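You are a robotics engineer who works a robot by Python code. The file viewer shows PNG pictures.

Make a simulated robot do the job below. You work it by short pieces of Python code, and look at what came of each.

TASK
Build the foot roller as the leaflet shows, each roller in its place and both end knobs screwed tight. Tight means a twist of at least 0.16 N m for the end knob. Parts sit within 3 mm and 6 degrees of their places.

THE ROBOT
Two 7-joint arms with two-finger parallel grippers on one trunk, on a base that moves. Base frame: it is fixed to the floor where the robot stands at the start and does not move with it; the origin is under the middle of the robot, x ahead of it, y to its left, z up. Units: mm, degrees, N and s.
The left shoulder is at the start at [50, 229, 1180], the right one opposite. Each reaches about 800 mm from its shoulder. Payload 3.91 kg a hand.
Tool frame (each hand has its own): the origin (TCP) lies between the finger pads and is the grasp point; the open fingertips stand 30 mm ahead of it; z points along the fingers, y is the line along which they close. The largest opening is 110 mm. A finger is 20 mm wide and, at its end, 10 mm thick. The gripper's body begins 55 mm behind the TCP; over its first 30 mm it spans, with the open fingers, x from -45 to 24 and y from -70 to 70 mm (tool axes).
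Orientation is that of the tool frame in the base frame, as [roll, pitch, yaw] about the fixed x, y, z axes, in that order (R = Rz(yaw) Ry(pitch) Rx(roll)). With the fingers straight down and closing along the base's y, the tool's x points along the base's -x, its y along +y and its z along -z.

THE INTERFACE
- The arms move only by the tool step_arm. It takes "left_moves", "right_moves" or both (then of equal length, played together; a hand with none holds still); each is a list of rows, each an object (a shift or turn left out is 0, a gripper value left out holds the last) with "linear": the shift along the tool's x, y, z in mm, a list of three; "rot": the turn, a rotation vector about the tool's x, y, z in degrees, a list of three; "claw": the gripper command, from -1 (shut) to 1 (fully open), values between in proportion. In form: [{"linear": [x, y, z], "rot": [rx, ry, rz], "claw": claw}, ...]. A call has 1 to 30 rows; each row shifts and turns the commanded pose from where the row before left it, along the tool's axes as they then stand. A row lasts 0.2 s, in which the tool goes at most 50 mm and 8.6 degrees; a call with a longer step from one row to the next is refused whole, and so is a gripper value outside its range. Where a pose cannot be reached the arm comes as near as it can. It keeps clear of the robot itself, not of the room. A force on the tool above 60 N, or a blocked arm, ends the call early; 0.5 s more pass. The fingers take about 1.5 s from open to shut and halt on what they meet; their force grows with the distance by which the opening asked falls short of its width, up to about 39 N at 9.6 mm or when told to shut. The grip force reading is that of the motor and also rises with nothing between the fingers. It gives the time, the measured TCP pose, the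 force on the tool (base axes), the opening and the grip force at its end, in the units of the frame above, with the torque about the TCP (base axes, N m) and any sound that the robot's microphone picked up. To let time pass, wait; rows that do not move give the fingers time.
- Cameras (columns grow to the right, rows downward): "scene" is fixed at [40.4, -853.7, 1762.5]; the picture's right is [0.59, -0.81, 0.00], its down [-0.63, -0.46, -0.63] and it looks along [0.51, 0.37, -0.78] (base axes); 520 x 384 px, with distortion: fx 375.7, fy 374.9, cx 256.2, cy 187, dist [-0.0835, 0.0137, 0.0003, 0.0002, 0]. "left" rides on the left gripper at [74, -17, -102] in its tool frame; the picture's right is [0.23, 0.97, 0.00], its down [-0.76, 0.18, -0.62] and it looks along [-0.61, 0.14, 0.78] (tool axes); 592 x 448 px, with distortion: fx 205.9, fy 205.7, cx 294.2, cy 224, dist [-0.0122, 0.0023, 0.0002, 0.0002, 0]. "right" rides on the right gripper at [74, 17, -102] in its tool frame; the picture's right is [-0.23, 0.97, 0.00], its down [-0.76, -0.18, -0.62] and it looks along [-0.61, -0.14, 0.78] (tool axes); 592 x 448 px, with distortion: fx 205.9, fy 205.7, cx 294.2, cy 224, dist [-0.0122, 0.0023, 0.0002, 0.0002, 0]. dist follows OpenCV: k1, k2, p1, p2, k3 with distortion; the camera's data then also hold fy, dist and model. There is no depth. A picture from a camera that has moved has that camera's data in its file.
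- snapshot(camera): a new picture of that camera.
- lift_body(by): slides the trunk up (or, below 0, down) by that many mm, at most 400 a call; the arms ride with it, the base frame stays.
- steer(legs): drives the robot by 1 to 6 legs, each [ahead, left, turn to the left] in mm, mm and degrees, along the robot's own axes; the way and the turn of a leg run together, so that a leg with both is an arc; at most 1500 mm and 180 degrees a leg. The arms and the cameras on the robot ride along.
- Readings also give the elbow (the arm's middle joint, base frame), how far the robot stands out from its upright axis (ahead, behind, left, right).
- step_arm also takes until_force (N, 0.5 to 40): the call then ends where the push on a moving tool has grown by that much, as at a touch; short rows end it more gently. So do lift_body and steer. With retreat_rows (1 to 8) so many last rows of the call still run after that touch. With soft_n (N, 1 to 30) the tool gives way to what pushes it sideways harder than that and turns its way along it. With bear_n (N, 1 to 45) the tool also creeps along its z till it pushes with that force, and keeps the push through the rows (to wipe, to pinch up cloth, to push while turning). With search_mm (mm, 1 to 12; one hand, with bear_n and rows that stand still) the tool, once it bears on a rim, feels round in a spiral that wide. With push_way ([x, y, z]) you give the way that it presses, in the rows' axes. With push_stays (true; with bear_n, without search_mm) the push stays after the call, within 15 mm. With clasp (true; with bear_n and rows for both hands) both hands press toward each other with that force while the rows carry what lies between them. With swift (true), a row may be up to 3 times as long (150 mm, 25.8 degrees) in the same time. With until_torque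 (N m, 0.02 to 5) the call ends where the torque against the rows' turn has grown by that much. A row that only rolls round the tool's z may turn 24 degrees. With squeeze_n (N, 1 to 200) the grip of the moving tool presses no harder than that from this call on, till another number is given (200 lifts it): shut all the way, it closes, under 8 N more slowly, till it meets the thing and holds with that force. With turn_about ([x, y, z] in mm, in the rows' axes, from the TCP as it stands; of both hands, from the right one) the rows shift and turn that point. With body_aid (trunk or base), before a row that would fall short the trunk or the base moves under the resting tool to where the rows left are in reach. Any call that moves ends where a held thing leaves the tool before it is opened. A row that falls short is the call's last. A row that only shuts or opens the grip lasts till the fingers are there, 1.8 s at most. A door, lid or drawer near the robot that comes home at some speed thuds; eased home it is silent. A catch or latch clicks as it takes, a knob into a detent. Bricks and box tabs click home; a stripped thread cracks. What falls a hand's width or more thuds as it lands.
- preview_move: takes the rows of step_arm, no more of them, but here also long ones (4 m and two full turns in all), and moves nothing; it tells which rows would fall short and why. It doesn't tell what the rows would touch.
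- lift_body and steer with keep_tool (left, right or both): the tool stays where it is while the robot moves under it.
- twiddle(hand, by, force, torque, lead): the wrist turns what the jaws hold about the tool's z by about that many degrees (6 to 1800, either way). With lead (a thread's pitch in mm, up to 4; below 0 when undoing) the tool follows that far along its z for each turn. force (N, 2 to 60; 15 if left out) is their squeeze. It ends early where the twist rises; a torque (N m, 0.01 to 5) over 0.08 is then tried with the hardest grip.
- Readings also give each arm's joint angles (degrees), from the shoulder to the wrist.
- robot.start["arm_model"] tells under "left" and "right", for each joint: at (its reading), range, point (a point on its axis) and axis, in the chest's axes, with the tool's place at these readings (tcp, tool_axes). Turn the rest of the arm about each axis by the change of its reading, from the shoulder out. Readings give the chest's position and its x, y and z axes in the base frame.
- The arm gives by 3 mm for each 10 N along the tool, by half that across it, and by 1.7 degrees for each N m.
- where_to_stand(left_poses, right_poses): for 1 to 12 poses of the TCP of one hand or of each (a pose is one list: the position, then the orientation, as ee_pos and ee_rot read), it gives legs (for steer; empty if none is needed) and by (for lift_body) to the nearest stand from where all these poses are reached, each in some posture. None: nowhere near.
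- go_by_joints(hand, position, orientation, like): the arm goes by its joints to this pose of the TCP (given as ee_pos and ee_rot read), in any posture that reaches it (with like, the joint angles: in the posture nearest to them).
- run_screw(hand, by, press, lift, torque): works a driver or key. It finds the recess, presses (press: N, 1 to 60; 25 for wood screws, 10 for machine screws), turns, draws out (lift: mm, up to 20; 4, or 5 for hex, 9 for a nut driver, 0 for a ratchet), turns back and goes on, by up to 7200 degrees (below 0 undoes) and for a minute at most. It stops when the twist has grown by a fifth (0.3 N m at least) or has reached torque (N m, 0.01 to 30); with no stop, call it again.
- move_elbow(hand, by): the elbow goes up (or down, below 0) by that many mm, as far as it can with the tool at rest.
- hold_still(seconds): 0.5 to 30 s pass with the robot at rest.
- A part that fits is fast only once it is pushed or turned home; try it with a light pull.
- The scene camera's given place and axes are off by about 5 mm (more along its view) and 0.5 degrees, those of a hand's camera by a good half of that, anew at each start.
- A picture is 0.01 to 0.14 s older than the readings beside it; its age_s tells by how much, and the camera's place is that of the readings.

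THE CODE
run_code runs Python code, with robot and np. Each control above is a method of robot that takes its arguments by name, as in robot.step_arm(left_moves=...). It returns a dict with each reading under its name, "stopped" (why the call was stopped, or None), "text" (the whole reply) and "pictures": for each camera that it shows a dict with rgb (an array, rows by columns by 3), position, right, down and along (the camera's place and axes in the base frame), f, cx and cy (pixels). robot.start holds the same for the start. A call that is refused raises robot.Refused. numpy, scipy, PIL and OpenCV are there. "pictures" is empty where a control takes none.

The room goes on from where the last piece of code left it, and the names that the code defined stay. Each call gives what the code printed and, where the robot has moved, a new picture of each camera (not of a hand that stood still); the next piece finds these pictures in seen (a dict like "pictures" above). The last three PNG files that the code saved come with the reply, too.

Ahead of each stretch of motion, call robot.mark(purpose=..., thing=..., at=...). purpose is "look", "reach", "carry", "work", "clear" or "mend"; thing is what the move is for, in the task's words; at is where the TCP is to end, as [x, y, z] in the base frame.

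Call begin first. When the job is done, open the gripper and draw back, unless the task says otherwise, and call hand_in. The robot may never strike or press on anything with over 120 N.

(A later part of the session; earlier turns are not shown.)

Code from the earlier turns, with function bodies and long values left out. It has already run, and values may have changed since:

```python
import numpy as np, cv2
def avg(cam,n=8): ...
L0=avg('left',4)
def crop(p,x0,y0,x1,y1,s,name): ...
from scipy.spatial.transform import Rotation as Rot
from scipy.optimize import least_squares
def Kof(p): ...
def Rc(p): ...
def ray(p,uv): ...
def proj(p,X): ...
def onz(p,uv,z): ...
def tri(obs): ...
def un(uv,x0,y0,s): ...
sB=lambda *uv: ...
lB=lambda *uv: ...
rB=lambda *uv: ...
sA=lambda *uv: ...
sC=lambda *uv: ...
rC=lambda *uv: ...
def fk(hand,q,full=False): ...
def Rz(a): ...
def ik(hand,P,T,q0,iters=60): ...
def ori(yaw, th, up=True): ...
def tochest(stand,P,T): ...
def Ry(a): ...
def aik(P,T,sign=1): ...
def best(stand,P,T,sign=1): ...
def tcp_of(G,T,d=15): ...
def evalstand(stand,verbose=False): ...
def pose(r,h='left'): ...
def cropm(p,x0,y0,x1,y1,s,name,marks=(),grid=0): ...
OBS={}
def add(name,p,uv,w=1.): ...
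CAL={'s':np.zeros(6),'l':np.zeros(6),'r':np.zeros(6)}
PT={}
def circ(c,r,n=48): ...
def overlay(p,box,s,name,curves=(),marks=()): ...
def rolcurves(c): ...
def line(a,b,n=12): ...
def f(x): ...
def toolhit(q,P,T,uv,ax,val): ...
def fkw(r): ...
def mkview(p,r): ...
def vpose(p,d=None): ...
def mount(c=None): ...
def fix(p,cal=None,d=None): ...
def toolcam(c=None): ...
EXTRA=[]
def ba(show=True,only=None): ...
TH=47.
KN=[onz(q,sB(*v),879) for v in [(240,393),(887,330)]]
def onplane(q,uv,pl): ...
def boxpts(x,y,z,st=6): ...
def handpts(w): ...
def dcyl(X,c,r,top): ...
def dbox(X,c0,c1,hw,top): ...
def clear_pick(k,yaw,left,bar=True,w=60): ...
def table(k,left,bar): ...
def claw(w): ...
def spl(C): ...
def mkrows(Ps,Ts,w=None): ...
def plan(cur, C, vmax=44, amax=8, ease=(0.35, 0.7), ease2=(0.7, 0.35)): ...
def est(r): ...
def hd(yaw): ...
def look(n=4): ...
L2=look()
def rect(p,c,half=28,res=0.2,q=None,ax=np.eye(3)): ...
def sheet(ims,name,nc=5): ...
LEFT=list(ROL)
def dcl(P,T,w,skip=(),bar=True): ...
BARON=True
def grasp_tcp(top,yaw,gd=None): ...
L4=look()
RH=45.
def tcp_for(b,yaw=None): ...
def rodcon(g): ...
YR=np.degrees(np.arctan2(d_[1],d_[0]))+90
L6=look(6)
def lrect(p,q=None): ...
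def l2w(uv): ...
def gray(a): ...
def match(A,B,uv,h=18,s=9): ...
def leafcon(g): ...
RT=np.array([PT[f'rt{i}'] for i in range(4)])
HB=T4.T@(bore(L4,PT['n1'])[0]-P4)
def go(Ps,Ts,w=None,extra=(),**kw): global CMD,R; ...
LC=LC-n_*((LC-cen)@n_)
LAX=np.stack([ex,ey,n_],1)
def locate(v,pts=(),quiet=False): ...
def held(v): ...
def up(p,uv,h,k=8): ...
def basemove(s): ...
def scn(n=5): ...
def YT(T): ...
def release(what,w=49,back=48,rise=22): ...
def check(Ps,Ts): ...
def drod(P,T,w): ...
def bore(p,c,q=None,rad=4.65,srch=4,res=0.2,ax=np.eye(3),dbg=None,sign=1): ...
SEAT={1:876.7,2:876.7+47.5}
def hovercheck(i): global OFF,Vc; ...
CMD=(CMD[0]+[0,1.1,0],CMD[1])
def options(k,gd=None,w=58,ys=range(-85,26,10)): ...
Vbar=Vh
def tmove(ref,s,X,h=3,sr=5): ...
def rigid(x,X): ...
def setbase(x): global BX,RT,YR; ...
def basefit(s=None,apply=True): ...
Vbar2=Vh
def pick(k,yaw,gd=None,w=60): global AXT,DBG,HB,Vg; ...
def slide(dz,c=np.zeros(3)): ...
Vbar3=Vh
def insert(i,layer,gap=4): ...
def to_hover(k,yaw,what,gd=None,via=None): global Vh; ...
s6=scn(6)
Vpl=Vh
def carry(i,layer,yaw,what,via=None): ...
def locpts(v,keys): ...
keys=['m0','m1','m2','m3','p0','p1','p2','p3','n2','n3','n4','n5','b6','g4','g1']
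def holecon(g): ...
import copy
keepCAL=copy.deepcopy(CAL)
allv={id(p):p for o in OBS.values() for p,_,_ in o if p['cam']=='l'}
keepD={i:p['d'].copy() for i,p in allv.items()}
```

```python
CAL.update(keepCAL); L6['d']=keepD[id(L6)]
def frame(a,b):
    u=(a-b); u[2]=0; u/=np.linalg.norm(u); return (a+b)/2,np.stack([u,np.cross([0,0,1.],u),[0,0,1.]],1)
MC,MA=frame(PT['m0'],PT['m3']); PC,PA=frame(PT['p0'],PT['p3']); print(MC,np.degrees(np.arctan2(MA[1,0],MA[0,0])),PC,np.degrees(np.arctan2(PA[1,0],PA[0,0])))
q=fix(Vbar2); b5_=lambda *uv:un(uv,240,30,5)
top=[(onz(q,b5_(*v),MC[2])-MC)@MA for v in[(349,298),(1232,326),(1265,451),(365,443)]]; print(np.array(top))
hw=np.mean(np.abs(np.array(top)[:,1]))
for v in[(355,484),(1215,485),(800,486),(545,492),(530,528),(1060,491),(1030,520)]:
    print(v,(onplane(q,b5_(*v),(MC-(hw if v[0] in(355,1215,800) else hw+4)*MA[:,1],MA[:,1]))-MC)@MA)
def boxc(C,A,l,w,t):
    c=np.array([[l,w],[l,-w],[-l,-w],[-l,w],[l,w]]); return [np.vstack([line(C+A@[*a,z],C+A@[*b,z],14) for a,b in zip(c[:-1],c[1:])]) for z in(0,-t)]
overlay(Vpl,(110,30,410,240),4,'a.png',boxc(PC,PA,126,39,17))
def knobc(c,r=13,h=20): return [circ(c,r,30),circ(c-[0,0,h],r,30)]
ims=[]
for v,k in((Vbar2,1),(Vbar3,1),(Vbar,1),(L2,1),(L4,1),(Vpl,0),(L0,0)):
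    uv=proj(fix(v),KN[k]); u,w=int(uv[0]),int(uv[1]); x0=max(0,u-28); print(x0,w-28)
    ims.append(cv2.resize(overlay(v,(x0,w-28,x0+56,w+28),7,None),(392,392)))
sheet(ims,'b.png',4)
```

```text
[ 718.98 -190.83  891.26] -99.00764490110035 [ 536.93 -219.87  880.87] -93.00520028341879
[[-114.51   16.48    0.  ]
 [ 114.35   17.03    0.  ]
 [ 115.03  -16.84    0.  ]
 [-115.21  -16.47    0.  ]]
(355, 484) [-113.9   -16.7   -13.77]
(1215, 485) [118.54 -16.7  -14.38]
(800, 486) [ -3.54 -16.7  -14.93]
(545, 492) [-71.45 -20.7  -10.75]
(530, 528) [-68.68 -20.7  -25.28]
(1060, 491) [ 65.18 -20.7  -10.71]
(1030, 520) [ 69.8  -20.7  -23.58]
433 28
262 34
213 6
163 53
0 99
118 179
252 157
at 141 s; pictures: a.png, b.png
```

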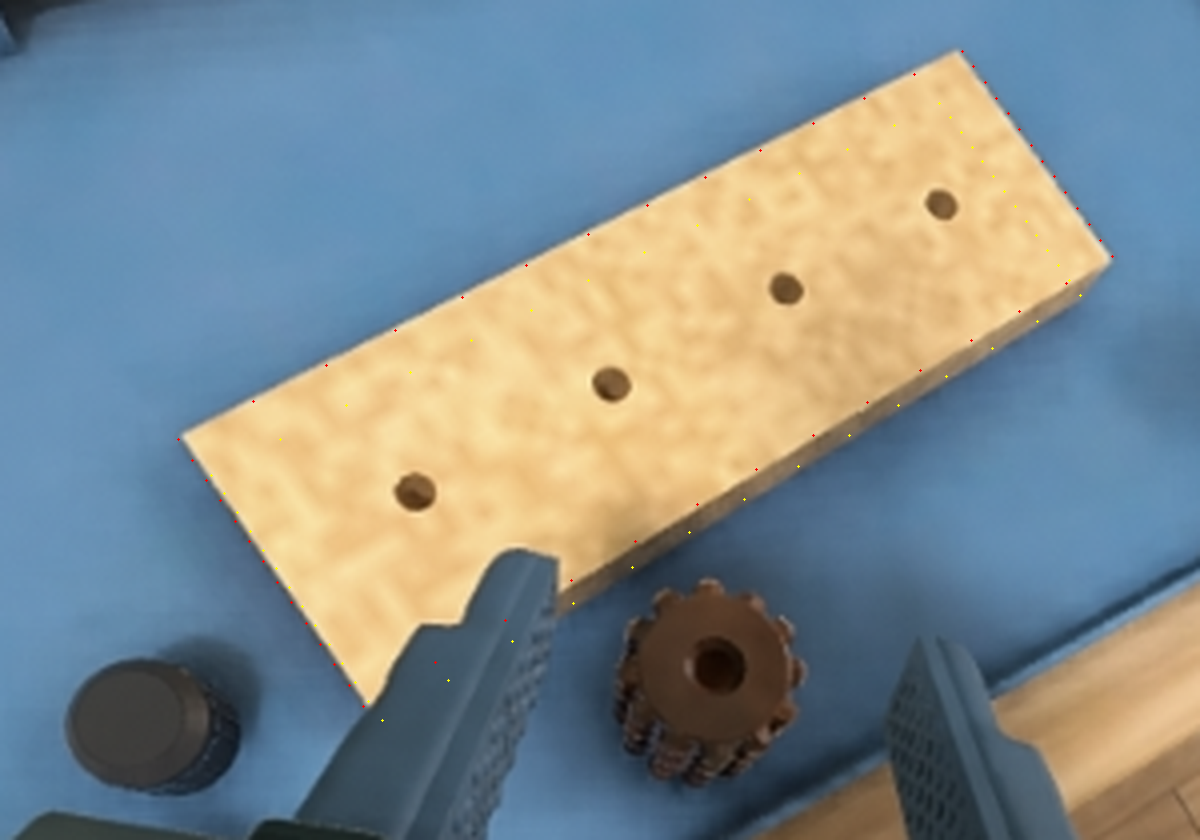

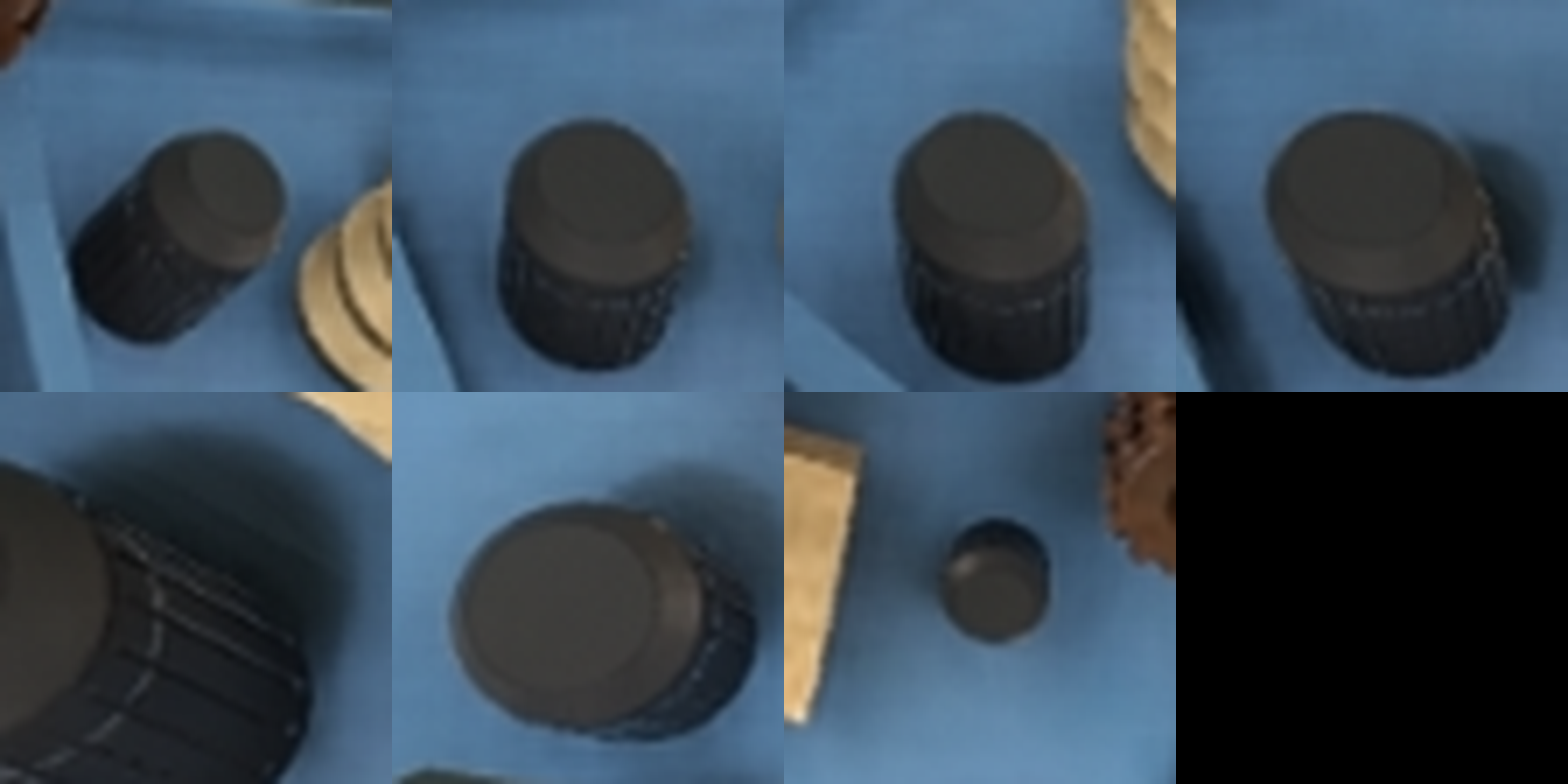

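```python
k1=tri([(fix(v),un(uv,x0,y0,7)) for v,x0,y0,uv in((Vbar2,433,28,(237,180)),(Vbar3,262,34,(205,178)),(Vbar,213,6,(204,175)),(L2,163,53,(191,176)))]); print(k1)
k0=tri([(fix(v),un(uv,x0,y0,7)) for v,x0,y0,uv in((Vpl,118,179,(171,213)),(L0,252,157,(213,210)))]); print(k0)
KN=[k0[0],k1[0]]
def evalstand2(stand,verbose=False):
    res={}; T=ori(YR,TH)
    for i in(0,3):
        for z in(1020,1170): res[f'R{i}_{z}']=best(stand,tcp_of([*RT[i,:2],z],T),T)+(-25,)
    c=RT.mean(0)
    res['bar']=best(stand,MC+[0,0,16],ori(-99,0))+(-99,); res['barh']=best(stand,MC+[0,0,80],ori(-99,0))+(-99,)
    for z in(1040,1160): res[f'barp{z}']=best(stand,[*c[:2],z],ori(YR-90,0))+(-114,)
    res['plate']=best(stand,PC+[0,0,16],ori(-93,0))+(-93,)
    for i in(0,1): res[f'k{i}']=best(stand,KN[i]+[0,0,12],ori(-60,0))+(-60,)
    for k in('g1','b5','n4','b6','n5'):
        cc=[best(stand,grasp_tcp(PT[k],y),ori(y,TH))+(y,) for y in range(-90,41,15)]; res[k]=max(cc,key=lambda t:t[0])
    if verbose:
        for k,v in res.items(): print(k,round(v[0]),v[1],v[3])
    o=sorted(res,key=lambda k:res[k][0]); return [(round(res[k][0]),k) for k in o[:3]]
out=[]
for h in(-38,-48,-58):
  for y in(-370,-410,-450,-490):
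    for dist in(325,355,385):
      for z in(1180,1230):
        x=390+(y+127)*0.136-dist/0.991
        out.append((evalstand2((x,y,h,z)),round(x),y,h,z,dist))
out.sort(key=lambda t:-t[0][0][0])
for o in out[:12]: print(o)
evalstand2(out[0][1:5],True)
```

```text
(array([ 782.74, -310.28,  885.23]), [array([-0.3,  0.1]), array([0.8, 0.2]), array([-0.2, -0.4]), array([-0.5,  0.1])])
(array([532.28, -50.3 , 880.23]), [array([0.2, 0.1]), array([0. , 0.1])])
([(17, 'g1'), (23, 'R3_1020'), (23, 'R3_1170')], 18, -450, -38, 1230, 325)
([(17, 'g1'), (24, 'k1'), (25, 'R0_1020')], -7, -410, -48, 1230, 355)
([(16, 'R0_1020'), (17, 'R0_1170'), (18, 'k1')], 13, -490, -38, 1230, 325)
([(16, 'k1'), (17, 'R0_1020'), (18, 'R0_1170')], -12, -450, -48, 1230, 355)
([(16, 'R0_1020'), (16, 'g1'), (16, 'R0_1170')], -7, -410, -58, 1230, 355)
([(15, 'g1'), (23, 'b5'), (24, 'R3_1170')], -1, -370, -48, 1230, 355)
([(15, 'R0_1020'), (15, 'R0_1170'), (15, 'g1')], 18, -450, -48, 1230, 325)
([(15, 'g1'), (17, 'R0_1020'), (20, 'k1')], -37, -410, -58, 1180, 385)
([(14, 'g1'), (14, 'R0_1020'), (20, 'R0_1170')], 13, -490, -38, 1180, 325)
([(14, 'g1'), (16, 'R0_1020'), (22, 'R0_1170')], -12, -450, -48, 1180, 355)
([(13, 'g1'), (23, 'R0_1020'), (24, 'R0_1170')], -1, -370, -58, 1230, 355)
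([(12, 'g1'), (22, 'R0_1020'), (22, 'R0_1170')], 24, -410, -48, 1230, 325)
R0_1020 23 [  97.2    29.49 -111.7   120.84 -139.13   87.26  113.31] -25
R0_1170 24 [ 118.47   31.48 -103.99  120.36 -114.7    88.27  102.63] -25
R3_1020 23 [  87.1    -0.26  -99.59   88.3  -138.26   92.44  105.6 ] -25
R3_1170 23 [ 110.79   -0.07  -97.94   87.85 -115.1    91.79  100.83] -25
bar 45 [  77.66   77.17 -102.07   60.    -79.87   67.85  -79.86] -99
barh 37 [ 83.3   81.13 -95.73  64.84 -85.63  78.39 -77.69] -99
barp1040 36 [ 102.52   12.96 -108.82   77.74  -74.33   77.41  -15.45] -114
barp1160 31 [ 118.81   10.53 -112.75   72.97  -57.89   83.82  -21.56] -114
plate 32 [  79.41  101.53 -109.2   111.55  -99.6    61.81  -42.93] -93
k0 35 [ 38.24 111.9  -91.02  94.76 -69.17  40.41 -49.04] -60
k1 26 [ 81.61  24.25 120.8   27.93  68.9   70.69 -72.65] -60
g1 17 [ -38.44   28.28   31.11  127.   -100.01   72.45  -59.99] -90
b5 25 [-38.17  20.51  83.42  86.24 -92.9   89.79 -77.63] -45
n4 59 [ -5.87  87.89 -34.08  61.42 -24.01  11.56 -53.51] -15
b6 60 [   9.34   59.14   -0.11   62.   -103.59   40.03  -24.96] -30
n5 51 [  14.6    95.65  -81.22   57.48   39.4    38.28 -113.89] -30
at 141 s; pictures: none, as the robot has not moved
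```

```python
def fam(stand,P,T):
    r=aik(*tochest(stand,P,T))
    if r is None: return None
    q,el,m=r; ok=(el[:,2]+stand[3]>1020)&(el[:,1]>200)&(q[:,0]>30)&(q[:,2]<0); m=np.where(ok,m,-99); i=m.argmax(); return round(m[i]),q[i].round(0).tolist()
for st in[(-70,-450,-38),(-25,-440,-42),(-5,-420,-47),(15,-450,-39)]:
    for z in(1180,1230,1280):
        print(st,z,[ (y,fam((*st,z),grasp_tcp(PT['g1'],y)+[0,0,30],ori(y,TH))[0]) for y in(-70,-85,-100,-115)],fam((*st,z),grasp_tcp(PT['g1'],-100)+[0,0,30],ori(-100,TH)),'k1',fam((*st,z),KN[1]+[0,0,15],ori(-60,0)),'bar',(fam((*st,z),MC+[0,0,16],ori(-99,0)) or [None])[0])
```

```text
(-70, -450, -38) 1180 [(-70, 14), (-85, 22), (-100, 31), (-115, 39)] (31, [81.0, 101.0, -104.0, 113.0, -48.0, 45.0, -78.0]) k1 None bar None
(-70, -450, -38) 1230 [(-70, 19), (-85, 27), (-100, 35), (-115, -13)] (35, [55.0, 96.0, -90.0, 109.0, -38.0, 37.0, -91.0]) k1 None bar None
(-70, -450, -38) 1280 [(-70, 26), (-85, 18), (-100, 19), (-115, 49)] (19, [86.0, 90.0, -128.0, 103.0, -30.0, 33.0, -102.0]) k1 None bar None
(-25, -440, -42) 1180 [(-70, 4), (-85, 12), (-100, 19), (-115, 27)] (19, [111.0, 118.0, -127.0, 125.0, -67.0, 53.0, -64.0]) k1 None bar 39
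(-25, -440, -42) 1230 [(-70, 10), (-85, 17), (-100, 24), (-115, 31)] (24, [76.0, 106.0, -113.0, 120.0, -46.0, 32.0, -86.0]) k1 None bar 42
(-25, -440, -42) 1280 [(-70, 17), (-85, 23), (-100, 30), (-115, 17)] (30, [65.0, 98.0, -113.0, 114.0, -29.0, 24.0, -106.0]) k1 None bar 33
(-5, -420, -47) 1180 [(-70, -1), (-85, 6), (-100, 13), (-115, 20)] (13, [118.0, 132.0, -129.0, 131.0, -76.0, 61.0, -58.0]) k1 (34, [75.0, 63.0, -84.0, 36.0, -88.0, 80.0, -41.0]) bar 37
(-5, -420, -47) 1230 [(-70, 5), (-85, 11), (-100, 18), (-115, 25)] (18, [89.0, 116.0, -126.0, 126.0, -59.0, 32.0, -77.0]) k1 (25, [53.0, 50.0, -18.0, 27.0, -136.0, 86.0, -49.0]) bar 47
(-5, -420, -47) 1280 [(-70, 12), (-85, 18), (-100, 24), (-115, 31)] (24, [62.0, 103.0, -116.0, 120.0, -21.0, 18.0, -114.0]) k1 None bar 51
(15, -450, -39) 1180 [(-70, -1), (-85, 6), (-100, 13), (-115, 20)] (13, [117.0, 123.0, -132.0, 131.0, -73.0, 56.0, -60.0]) k1 (35, [78.0, 56.0, -87.0, 37.0, -88.0, 80.0, -40.0]) bar 39
(15, -450, -39) 1230 [(-70, 5), (-85, 11), (-100, 18), (-115, 24)] (18, [89.0, 109.0, -126.0, 126.0, -59.0, 33.0, -77.0]) k1 (26, [57.0, 44.0, -24.0, 28.0, -136.0, 87.0, -49.0]) bar 46
(15, -450, -39) 1280 [(-70, 12), (-85, 18), (-100, 24), (-115, 18)] (24, [67.0, 98.0, -117.0, 120.0, -35.0, 21.0, -102.0]) k1 None bar 51
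at 141 s; pictures: none, as the robot has not moved
```

```python
release('brown roller (layer 2, rod 4)',47)
BARC=[MC+MA@[a,b,0] for a,b in((-115,-17),(-115,17),(115,17),(115,-17))]
def chest(r): A=np.array(r['chest axes']); return np.array([*r['chest position'][:2],0]),np.degrees(np.arctan2(-A[1,0],A[0,0])) if False else np.array([*r['chest position'][:2],0]),
def chestpose(r):
    A=np.array(r['chest axes']); h=np.degrees(np.arctan2(A[0,1],A[0,0])); return np.array([*r['chest position'][:2],0]),h
c0,h0=chestpose(R); print(c0,h0,R['chest axes'],R['robot x, y, heading'])
c1,h1=np.array([-5,-425,0.]),-45.
GB=MC+MA@[12,0,0]; GB[2]=909.3; HBar=GB+[0,0,62]
pre=c0+Rz(h0-h1)@(HBar-c1); ypre=-99+h0-h1; print(pre,ypre)
P,T=CMD
C=[[*P,YR,TH],[*(P+[0,60,30]),YR,TH],[450,-560,1030,-35,TH],[560,-400,1020,-60,25],[pre[0]-10,pre[1]-70,pre[2]+25,-85,3],[*pre,ypre,0]]
Ps,Ts=plan(CMD,C,ease=(.5,)); print(len(Ps),min(dcl(P,T,46)[0] for P,T in zip(Ps,Ts)),min(drod(P,T,46) for P,T in zip(Ps,Ts)))
print(robot.preview_move(left_moves=mkrows(Ps,Ts))['text'])
```

```text
t=141.9 n=4 stop=None tcp=[ 348.15 -791.58  993.52] err=[ 1.31 -0.05  0.85] aerr=[-0.17 -0.11  0.09] F=[1.0, -0.2, -0.5] M=[-0.02, -0.03, 0.01] w=46.8 g=0.0 q=[82.6, 8.4, -91.6, 92.6, -144.1, 94.6, 97.6] chest=1178.1
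[ -70.7 -449.4    0. ] -38.39762164771592 [[0.7837, -0.6211, 0.0], [0.6211, 0.7837, 0.0], [0.0, 0.0, 1.0]] [-68.0, -452.2, -38.3]
[ 621.05 -145.53  971.3 ] -92.39762164771594
19 62.6 36.60368752505822
every row is in reach
at 142 s; pictures: scene, left
```

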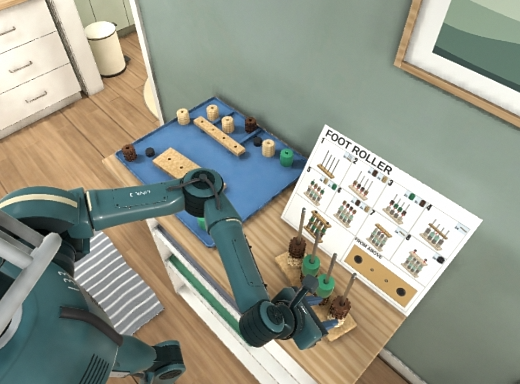

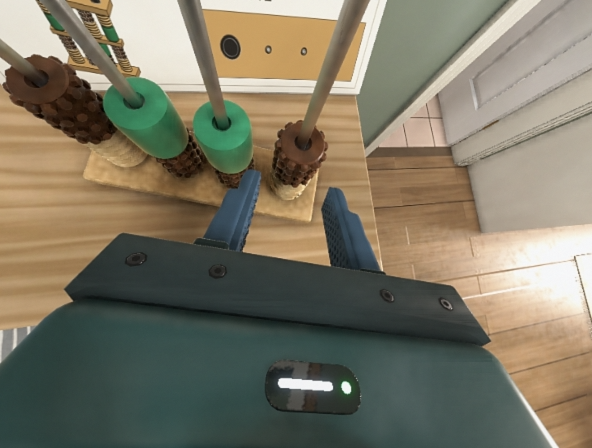

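```python
Vret2=look(3)
robot.mark(purpose='reach',thing='middle bar',at=[float(a) for a in GB])
go(Ps,Ts,46)
c0,h0=chestpose(R); dw=Rz(-h0)@(c1-c0); dh=h1-h0; leg=Rz(-dh/2)@dw; print(leg,dh)
R=robot.steer(legs=[[float(leg[0]),float(leg[1]),float(dh)]]); print(R['text'])
c2,h2=chestpose(R); CMD=(c2+Rz(h2-h0)@(CMD[0]-c0),Rz(h2-h0)@CMD[1]); STAND=(c2[0],c2[1],h2,1180); print(CMD[0],est(R)[0],HBar,STAND)
Vh=look(4); dbg=[]
for k in('m0','m1','m2','n2','g4','n3','b6'):
    uv=proj(fix(Vh),PT[k])
    if 10<uv[0]<582 and 10<uv[1]<235: X,uv,rr,e,s=bore(Vh,PT[k],dbg=dbg,rad=4.72); print(k,uv,X-PT[k],round(rr,2),round(s,2))
sheet(dbg,'a.png'); basefit()
```

```text
t=145.9 n=18 stop=None tcp=[ 618.09 -145.41  969.49] err=[-2.97  0.12 -1.81] aerr=[-0.07  0.1   0.03] F=[0.2, 1.2, -1.4] M=[0.0, 0.0, 0.0] w=46.8 g=0.1 q=[80.1, 88.1, -84.2, 66.7, -88.6, 86.2, -75.4] chest=1182.2
[32.99 62.34  0.  ] -6.602378352284077
time: 147.4
left_ee_pos: [713.6, -201.6, 968.1]
left_ee_rot: [180.0, 0.0, -98.8]
left_ft_force: [0.3, 0.2, -0.8]
left_ft_torque: [0.0, 0.02, -0.02]
left_width: 46.8
left_grip_force: 0.1
left_joint angles: [80.1, 88.1, -84.3, 66.8, -88.7, 86.1, -75.3]
left_elbow: [430.1, -99.8, 1179.0]
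right_ee_pos: [-51.6, -838.9, 1222.6]
right_ee_rot: [-180.0, 0.0, 135.1]
right_ft_force: [0.2, 0.1, -0.5]
right_ft_torque: [0.01, 0.01, 0.01]
right_width: 110.2
right_grip_force: 0.0
right_joint angles: [16.7, 119.2, 19.4, 123.0, -45.2, 101.8, -141.4]
right_elbow: [-343.7, -792.2, 1338.0]
trunk travel left (down, up): [-402.0, 101.0]
robot x, y, heading: [-2.9, -426.5, -45.1]
stands out: [434.0, 295.0, 719.0, 570.0]
chest position: [-5.0, -425.2, 1181.8]
chest axes: [[0.7076, -0.7066, -0.0003], [0.7066, 0.7076, -0.0004], [0.0006, 0.0001, 1.0]]
[ 717.37 -202.22  971.3 ] [ 713.85 -201.95  967.94] [ 717.1  -202.69  971.3 ] (np.float64(-5.0), np.float64(-425.2), np.float64(-44.9594853839884), 1180)
m0 [313.99  60.08] [-0.19  1.28  0.  ] 4.63 1.19
m1 [293.88 145.38] [0.   1.05 0.  ] 4.62 0.86
m2 [280.74 202.34] [-0.06  0.73  0.  ] 4.59 0.79
n3 [217.86 186.97] [-0.25  0.69  0.  ] 4.44 0.54
b6 [135.4   94.39] [-0.59  0.96  0.  ] 4.58 0.69
moves (-2.0,3.7|0.97) (-2.4,4.1|0.98) (-1.1,3.8|0.87) (-2.0,3.2|0.93) (-2.0,3.9|0.95) (-2.3,4.5|0.90)
base [-2.12  3.89  0.03]
at 147 s; pictures: scene, right, left, a.png
```

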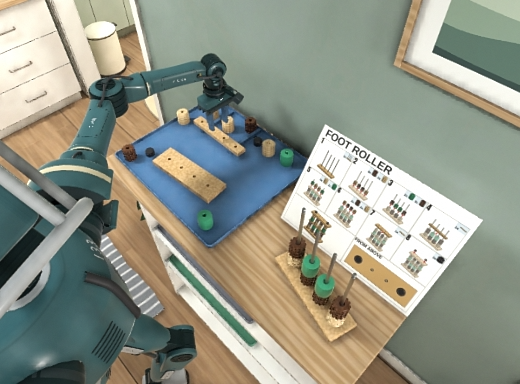

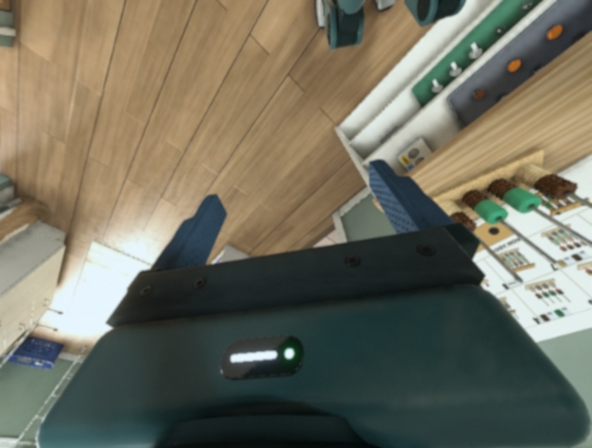

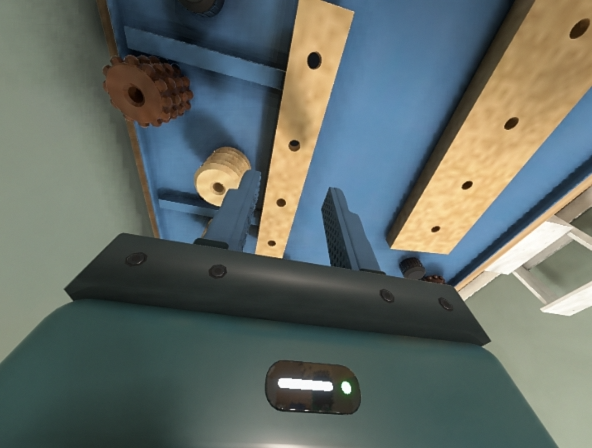

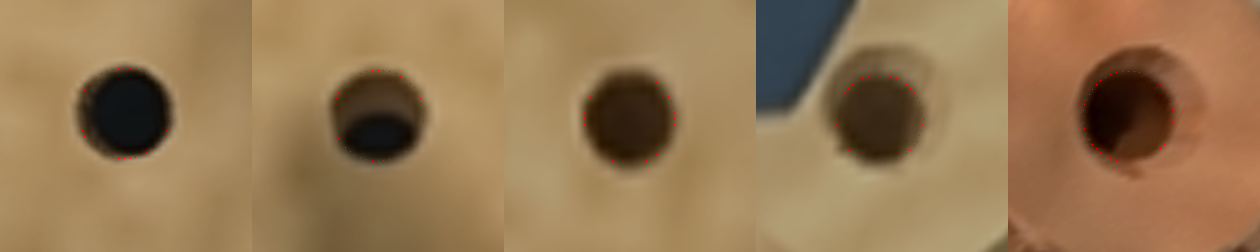

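```python
def locb(v,keys):
    pts=[]
    for k in keys:
        uv=proj(fix(v),PT[k])
        if 10<uv[0]<582 and 10<uv[1]<255:
            X,uv,rr,e,s=bore(v,PT[k],rad=4.7 if k[0] in 'mp' else 4.6)
            if s>.35 and e<.15: pts.append((PT[k],uv,.25))
    W=np.array([p[0] for p in pts]);U=np.array([p[1] for p in pts])
    s=least_squares(lambda d:np.r_[((proj(fix(v,None,d),W)-U)/.25).ravel(),d/[.8,.8,.8,.06,.06,.06]],v['d'],loss='soft_l1'); v['d']=s.x
    print('located',len(W),'rms',np.sqrt(((proj(fix(v),W)-U)**2).mean()).round(2),'d',v['d'])
locb(Vh,['m0','m1','m2','m3','n3','b6','p0','p1','p2','p3']); Pa,Ta=vpose(Vh); e1=Pa-CMD[0]; print('act',Pa,'e1',e1,np.degrees(Rot.from_matrix(Ta@ori(-99,0).T).as_rotvec()))
tgt=GB-.6*e1
Ps,Ts=plan(CMD,[[*CMD[0],-99,0],[*(tgt+[0,0,35]),-99,0],[*tgt,-99,0]],vmax=20,ease=(.6,),ease2=(.55,.2))
print([dcl(P,T,46,bar=False) for P,T in zip(Ps,Ts)][-2:])
go(Ps,Ts,46); Vg=look(4); locb(Vg,['m0','m1','m2','b6','p0','p1','p2','p3']); Pa,Ta=vpose(Vg); print('act-GB',(Pa-GB)@MA,np.degrees(Rot.from_matrix(Ta@ori(-99,0).T).as_rotvec()))
```

```text
located 10 rms 0.14 d [ 0.12 -1.15  0.49  0.03 -0.04  0.02]
act [ 714.16 -202.56  968.37] e1 [-3.2  -0.34 -2.93] [0.06 0.   0.17]
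[(np.float64(1.9), 'n3'), (np.float64(1.9), 'n3')]
t=148.7 n=5 stop=None tcp=[ 716.04 -202.59  908.68] err=[-2.98 -0.11 -2.37] aerr=[ 0.01 -0.05  0.17] F=[0.2, 0.0, 0.4] M=[-0.03, 0.02, 0.0] w=46.8 g=0.1 q=[72.9, 85.8, -88.1, 63.9, -84.4, 75.8, -76.4] chest=1181.8
located 5 rms 0.21 d [-0.37 -0.92 -0.16  0.01 -0.01 -0.02]
act-GB [ 0.74 -1.31 -0.88] [ 0.02 -0.06  0.15]
at 149 s; pictures: scene, left
```

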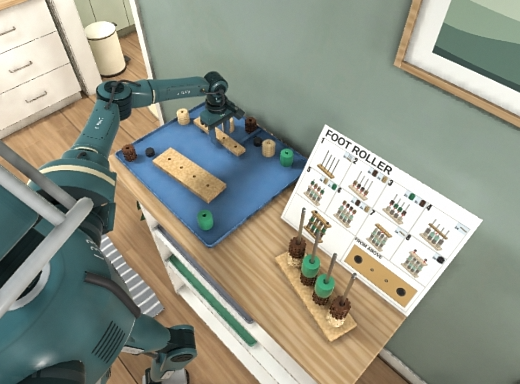

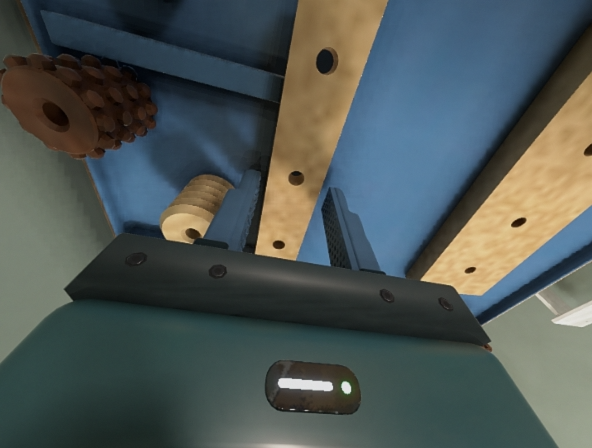

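```python
P,T=CMD; go([P,P+MA[:,1]*1.2],[T,T],38,extra=[{'claw':-1}])
Vg=look(6); locb(Vg,['b6','p0','p1','p2','p3','m0','m1']); Pa,Ta=vpose(Vg); dbg=[]; HM=[]
for k in('m0','m1','m2'):
    X,uv,rr,e,s=bore(Vg,PT[k],rad=4.7,dbg=dbg); HM.append(Ta.T@(X-Pa)); print(k,X-PT[k],HM[-1],uv,round(rr,2))
HM=np.array(HM); print(np.linalg.norm(np.diff(HM,axis=0),axis=1)); sheet(dbg,'a.png')
```

```text
t=149.6 n=2 stop=None tcp=[ 716.73 -202.17  908.3 ] err=[-3.48  0.5  -2.76] aerr=[0.   0.   0.18] F=[-0.6, 0.0, -0.1] M=[0.0, 0.0, -0.04] w=33.0 g=38.9 q=[72.9, 85.5, -88.1, 63.4, -84.3, 75.9, -76.7] chest=1181.8
located 4 rms 0.4 d [ 0.54 -1.38 -0.22 -0.    0.03  0.05]
m0 [-0.1   0.32  0.  ] [74.4   0.64 16.88] [330.63  61.68] 4.78
m1 [-0.01  0.14  0.  ] [16.57  0.3  16.83] [298.55 178.39] 4.76
m2 [ 0.03 -0.22  0.  ] [-41.08  -0.03  16.77] [280.37 244.72] 4.57
[57.83 57.66]
at 150 s; pictures: scene, left, a.png
```

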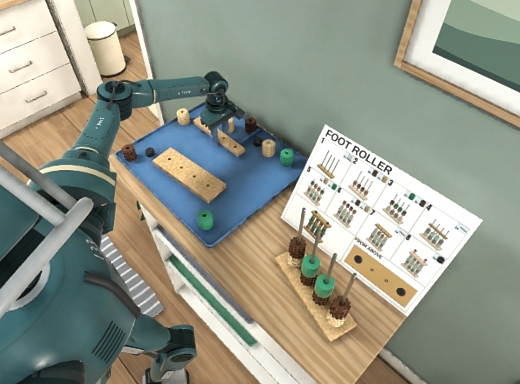

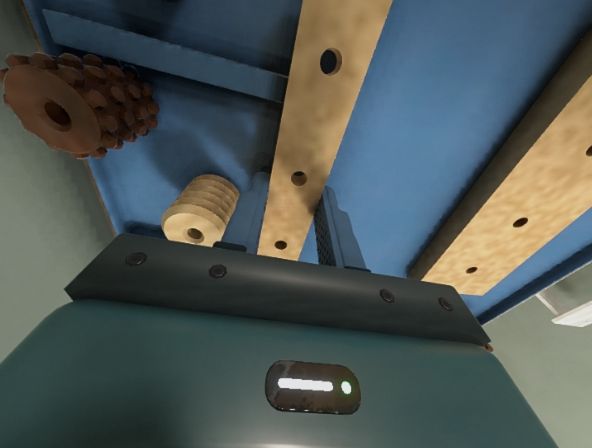

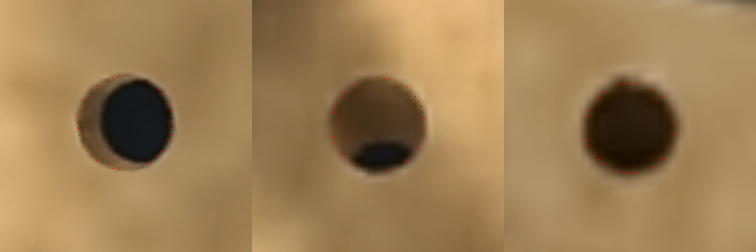

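```python
BIAS=np.array([-.3,-.25,0]); basefit(); print(RT,YR)
HM[:,2]=17.2
def barpts(): return boxpts((HM[0,0]-87-115,HM[0,0]-87+115),(-17,17),(17,31.5),8)
def dleaf(X):
    Y=(X-LC)@LAX; e=np.stack([np.abs(Y[:,0])-216,np.abs(Y[:,1])-158,Y[:,2]*np.sign(LAX[2,2])],1); return np.linalg.norm(np.maximum(e,0),axis=1).min()
Tb=ori(YR-90-0.15,0); hb=np.array([HM[0,0]-87,0.2,17.2]); 
Hh=np.r_[RT.mean(0)[:2],RT[0,2]+14+9]-Tb@hb; print(Hh)
P,T=CMD; y1=YR-90-.15
C=[[*P,-99,0],[*(P+[0,0,70]),-99,0],[P[0]-20,P[1]-10,1040,-99,0],[570,-400,1175,-106,0],[480,-630,1195,-113,0],[*(Hh+[0,0,40]),y1,0],[*(Hh+[0,0,22]),y1,0],[*Hh,y1,0]]
Ps,Ts=plan(CMD,C,ease=(.3,.6),ease2=(.55,.25,.1))
for P,T in zip(Ps,Ts):
    X=P+barpts()@T.T; print(P,round(min(dcyl(X,RT[i],4,RT[i,2]) for i in range(4)),1),round(dleaf(X),1),round(min(dcyl(X,PT[k],21.5,912) for k in LEFT),1))
print(robot.preview_move(left_moves=mkrows(Ps+[Hh-[0,0,105]],Ts+[Ts[-1]]))['text'])
```

```text
moves (-2.0,3.7|0.97) (-2.4,4.1|0.98) (-1.1,3.8|0.87) (-2.0,3.1|0.93) (-2.0,3.9|0.95) (-2.3,4.5|0.90)
base [-2.12  3.9   0.03]
[[ 475.23 -659.62 1112.69]
 [ 451.35 -712.15 1098.24]
 [ 427.37 -765.   1098.24]
 [ 403.41 -817.85 1112.7 ]] -24.41119301978857
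[ 434.29 -750.2  1152.89]
[ 720.21 -202.67  911.06] 412.6 251.0 15.3
[ 720.08 -202.74  924.22] 412.4 251.0 15.4
[ 718.8  -203.56  950.5 ] 411.1 250.0 17.9
[ 711.46 -209.77  993.15] 401.9 242.7 54.6
[ 695.34 -227.   1029.84] 378.8 223.3 93.3
[ 674.98 -252.39 1059.19] 346.6 196.3 125.9
[ 653.91 -281.31 1084.56] 311.0 171.1 154.5
[ 632.8  -312.42 1107.15] 273.6 151.3 181.5
[ 611.92 -345.37 1127.22] 234.9 140.1 210.9
[ 591.5  -380.04 1144.69] 195.1 140.0 231.8
[ 571.83 -416.46 1159.18] 155.0 150.7 240.0
[ 553.12 -454.5  1170.45] 115.7 163.7 247.5
[ 535.33 -493.71 1178.87] 78.2 172.5 253.8
[ 518.35 -533.71 1184.88] 48.7 177.6 259.1
[ 502.02 -574.22 1188.92] 44.7 179.4 264.0
[ 486.09 -615.03 1191.48] 47.3 178.7 272.8
[ 470.3  -655.93 1192.93] 48.7 183.5 286.3
[ 454.59 -696.89 1192.59] 48.4 190.4 303.5
[ 439.17 -737.34 1186.48] 42.3 194.7 320.7
[ 434.44 -749.78 1168.23] 24.0 187.8 315.1
[ 434.29 -750.19 1157.28] 13.1 182.5 307.7
[ 434.29 -750.2  1152.89] 8.7 180.3 304.6
every row is in reach
at 150 s; pictures: scene
```

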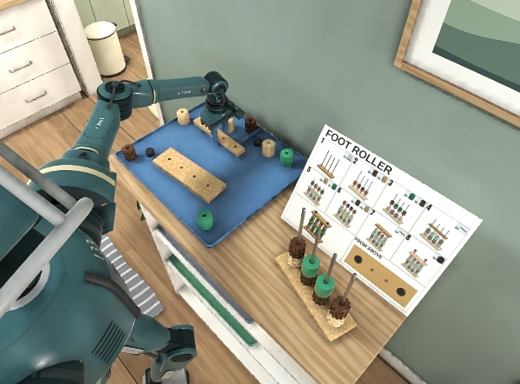

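```python
robot.mark(purpose='carry',thing='middle bar onto the four rods',at=[float(a) for a in Hh-[0,0,105]])
go(Ps,Ts); BARON=False
def fitheld(v,H0,rad=4.75,dbg=None):
    # holes of a held board in the tool frame: returns first hole, unit direction
    q=toolcam(); U=[]; ax=np.diag([1,-1,-1.])
    for h in H0:
        X,uv,rr,e,s=bore(v,h,q=q,rad=rad,srch=2.5,ax=ax,dbg=dbg); U.append(uv); print('  hole',X,round(rr,2),round(e,2),round(s,2))
    def holes(x): u=np.array([1,x[3],x[4]]); u/=np.linalg.norm(u); return x[:3]-58*np.arange(4)[:,None]*u
    s=least_squares(lambda x:np.r_[(proj(q,holes(x)[:len(H0)])-np.array(U)).ravel()/.1,x[4]/.003,(x[2]-H0[0][2])/.7],np.r_[H0[0],0,0]); print('  fit',s.x[:3],np.degrees(s.x[3:]),s.fun[:-2]*.1); return holes(s.x)
Vc=look(6); locate(Vc); dbg=[]; H4=fitheld(Vc,HM,dbg=dbg); sheet(dbg,'a.png')
def boardoff(v,H4,t):
    P,T=vpose(v); W=P+(H4+[0,0,t])@T.T; A=Rz(YR-90); d=(W-RT[::-1])@A; print('holes-tips (along,across,up)',d.ravel(),'act-cmd',(P-CMD[0])); return d
d=boardoff(Vc,H4,14)
overlay(Vc,(300,30,365,95),12,'b.png',[circ(RT[3],3.2,24)],[RT[3]])
overlay(Vc,(0,0,592,300),2,'c.png',[],list(RT))
```

```text
t=154.1 n=21 stop=None tcp=[ 432.56 -750.63 1150.69] err=[-1.73 -0.43 -2.2 ] aerr=[ 0.05 -0.09  0.18] F=[1.1, 0.6, -1.2] M=[-0.02, 0.04, 0.0] w=33.0 g=38.8 q=[111.3, 15.4, -96.1, 64.7, -71.3, 98.5, -19.8] chest=1181.7
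located 14 rms 0.08 d [ 0.38 -1.12 -0.45 -0.02 -0.01  0.03] -fk [ 1.01 -0.77 -0.63]
  hole [74.59  0.67 17.2 ] 4.83 0.04 0.76
  hole [16.61  0.36 17.2 ] 4.8 0.05 0.55
  hole [-41.31   0.03  17.2 ] 4.62 0.06 0.91
  fit [74.59  0.68 17.23] [ 0.31 -0.03] [ 0.    0.   -0.   -0.01  0.    0.01]
holes-tips (along,across,up) [ 2.02 -0.98  5.97  2.05 -0.69 20.48  2.08 -0.44 20.51  1.78 -0.21  6.1 ] act-cmd [-1.28 -1.43 -2.9 ]
at 154 s; pictures: scene, left, a.png, b.png, c.png
```

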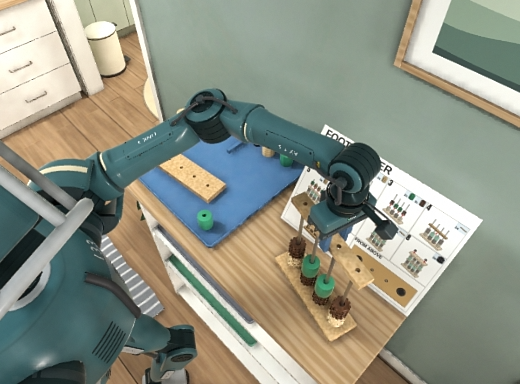

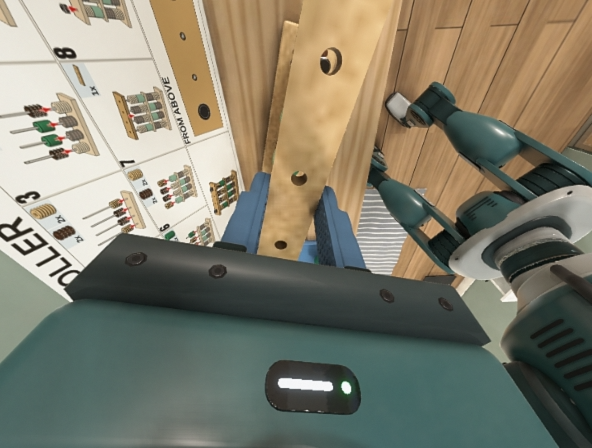

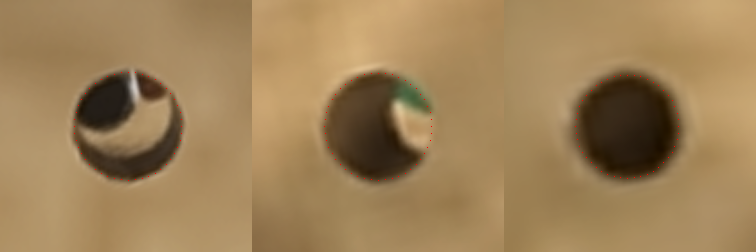

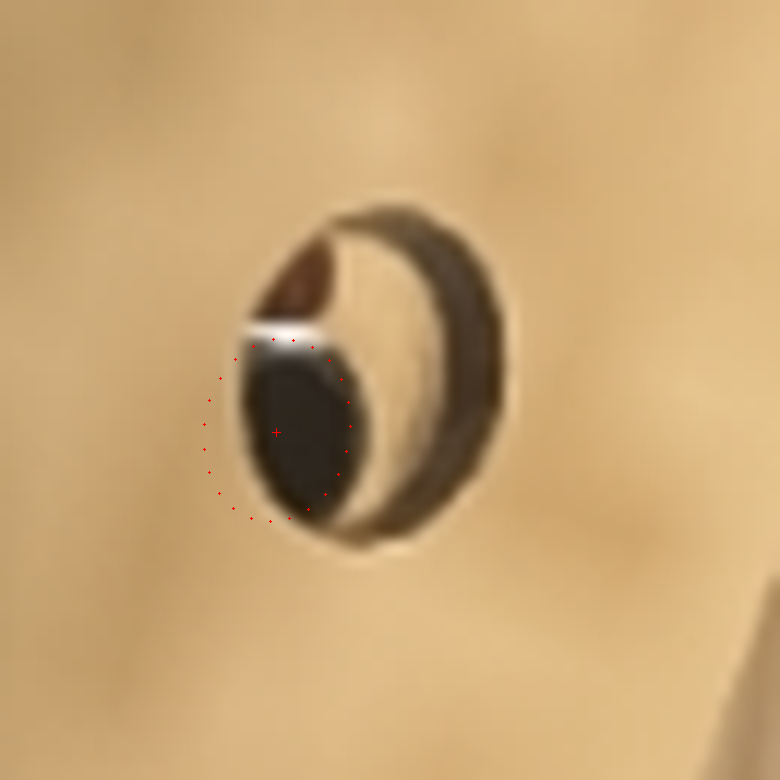

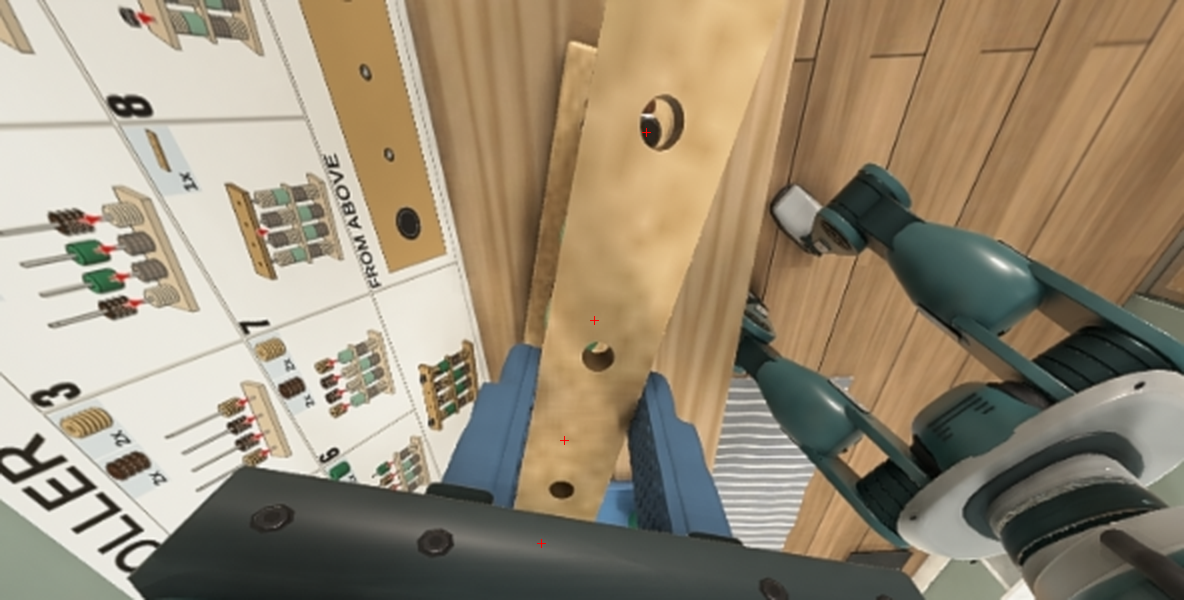

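```python
def nudge(along,across,dz,dyaw=0,n=2,**kw):
    P,T=CMD; A=Rz(YR-90); c=A@[along,across,0]; f=np.linspace(0,1,n+1)
    go([P+c*min(1,2*a)+[0,0,dz*a] for a in f],[Rz(dyaw*min(1,2*a))@T for a in f],**kw)
nudge(-2.0,.45,-3.3,.22)
Vc=look(6); locate(Vc); H4=fitheld(Vc,HM); d=boardoff(Vc,H4,14)
overlay(Vc,(300,30,365,95),12,'b.png',[circ(RT[3],3.2,24)],[RT[3]])
```

```text
t=154.9 n=2 stop=None tcp=[ 433.13 -749.18 1148.23] err=[-2.39 -0.62 -1.36] aerr=[-0.03 -0.09  0.04] F=[0.0, 0.6, -1.2] M=[0.02, 0.03, -0.02] w=33.0 g=39.1 q=[111.2, 15.9, -96.2, 65.4, -71.4, 98.2, -19.6] chest=1181.7
located 13 rms 0.08 d [ 0.81 -1.09 -0.4   0.   -0.01  0.01] -fk [ 1.   -0.62 -1.11]
  hole [74.58  0.69 17.2 ] 4.82 0.04 0.73
  hole [16.63  0.36 17.2 ] 4.81 0.05 0.54
  hole [-41.31   0.03  17.2 ] 4.62 0.06 0.91
  fit [74.58  0.7  17.29] [ 0.33 -0.01] [-0. -0.  0.  0. -0.  0.]
holes-tips (along,across,up) [-0.05 -0.78  3.55 -0.02 -0.54 18.02  0.02 -0.33 18.02 -0.28 -0.15  3.58] act-cmd [-1.53 -1.22 -2.03]
at 155 s; pictures: scene, b.png
```

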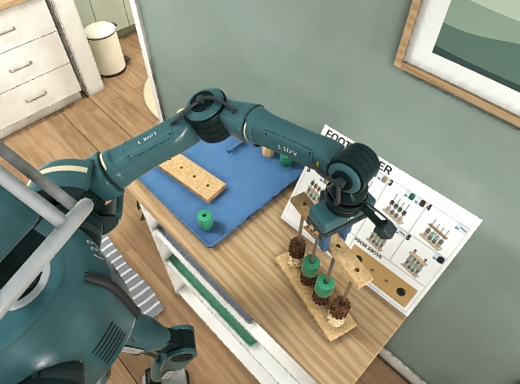

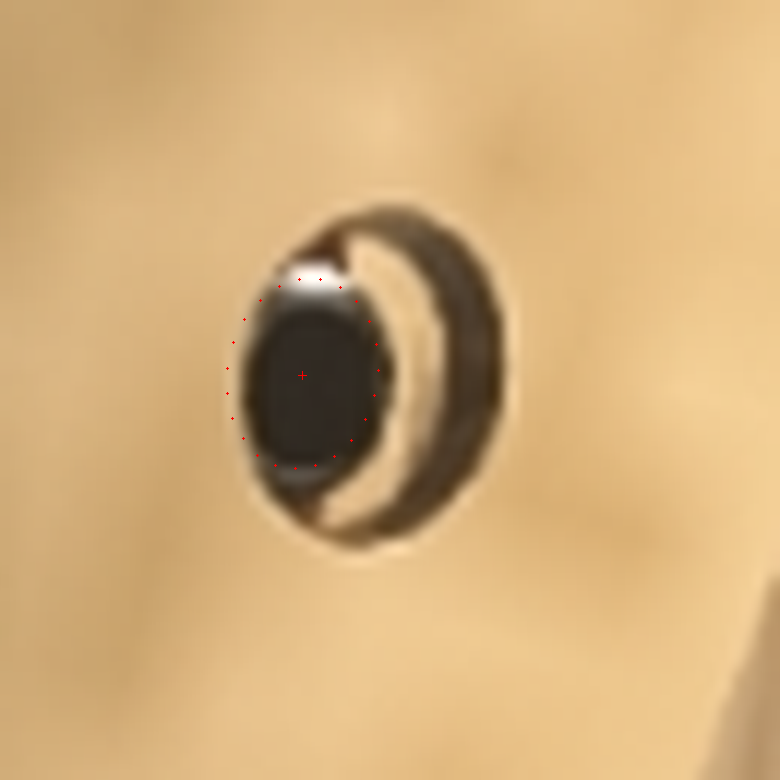

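```python
P,T=CMD; c=Rz(YR-90)@[0,.4,0]; T2=Rz(.12)@T
zs=[0,1.5,3.5,6,9,13,17,21,25,30]
go([P]+[P+c-[0,0,z] for z in zs[1:]],[T]+[T2]*9,until_force=6)
Vc=look(4); locate(Vc); P_,T_=vpose(Vc); d=boardoff(Vc,H4,14)
overlay(Vc,(220,0,420,280),4,'b.png',[circ(RT[3],3.2,24),circ(RT[2],2.7,24)])
```

```text
t=157.2 n=9 stop=None tcp=[ 432.8  -749.03 1117.5 ] err=[-3.09 -0.31 -2.09] aerr=[-0.11 -0.07 -0.14] F=[0.6, 0.9, -0.8] M=[0.01, -0.01, 0.02] w=33.0 g=38.8 q=[108.6, 17.1, -97.1, 68.7, -73.0, 95.0, -18.2] chest=1181.7
located 8 rms 0.06 d [ 0.74 -0.93 -0.19 -0.01 -0.01  0.  ] -fk [ 1.63 -0.2  -1.32]
holes-tips (along,across,up) [ -0.21  -1.41 -27.08  -0.18  -1.11 -12.7   -0.14  -0.83 -12.79  -0.44  -0.59 -27.32] act-cmd [-2.32 -0.64 -2.77]
at 157 s; pictures: scene, left, b.png
```

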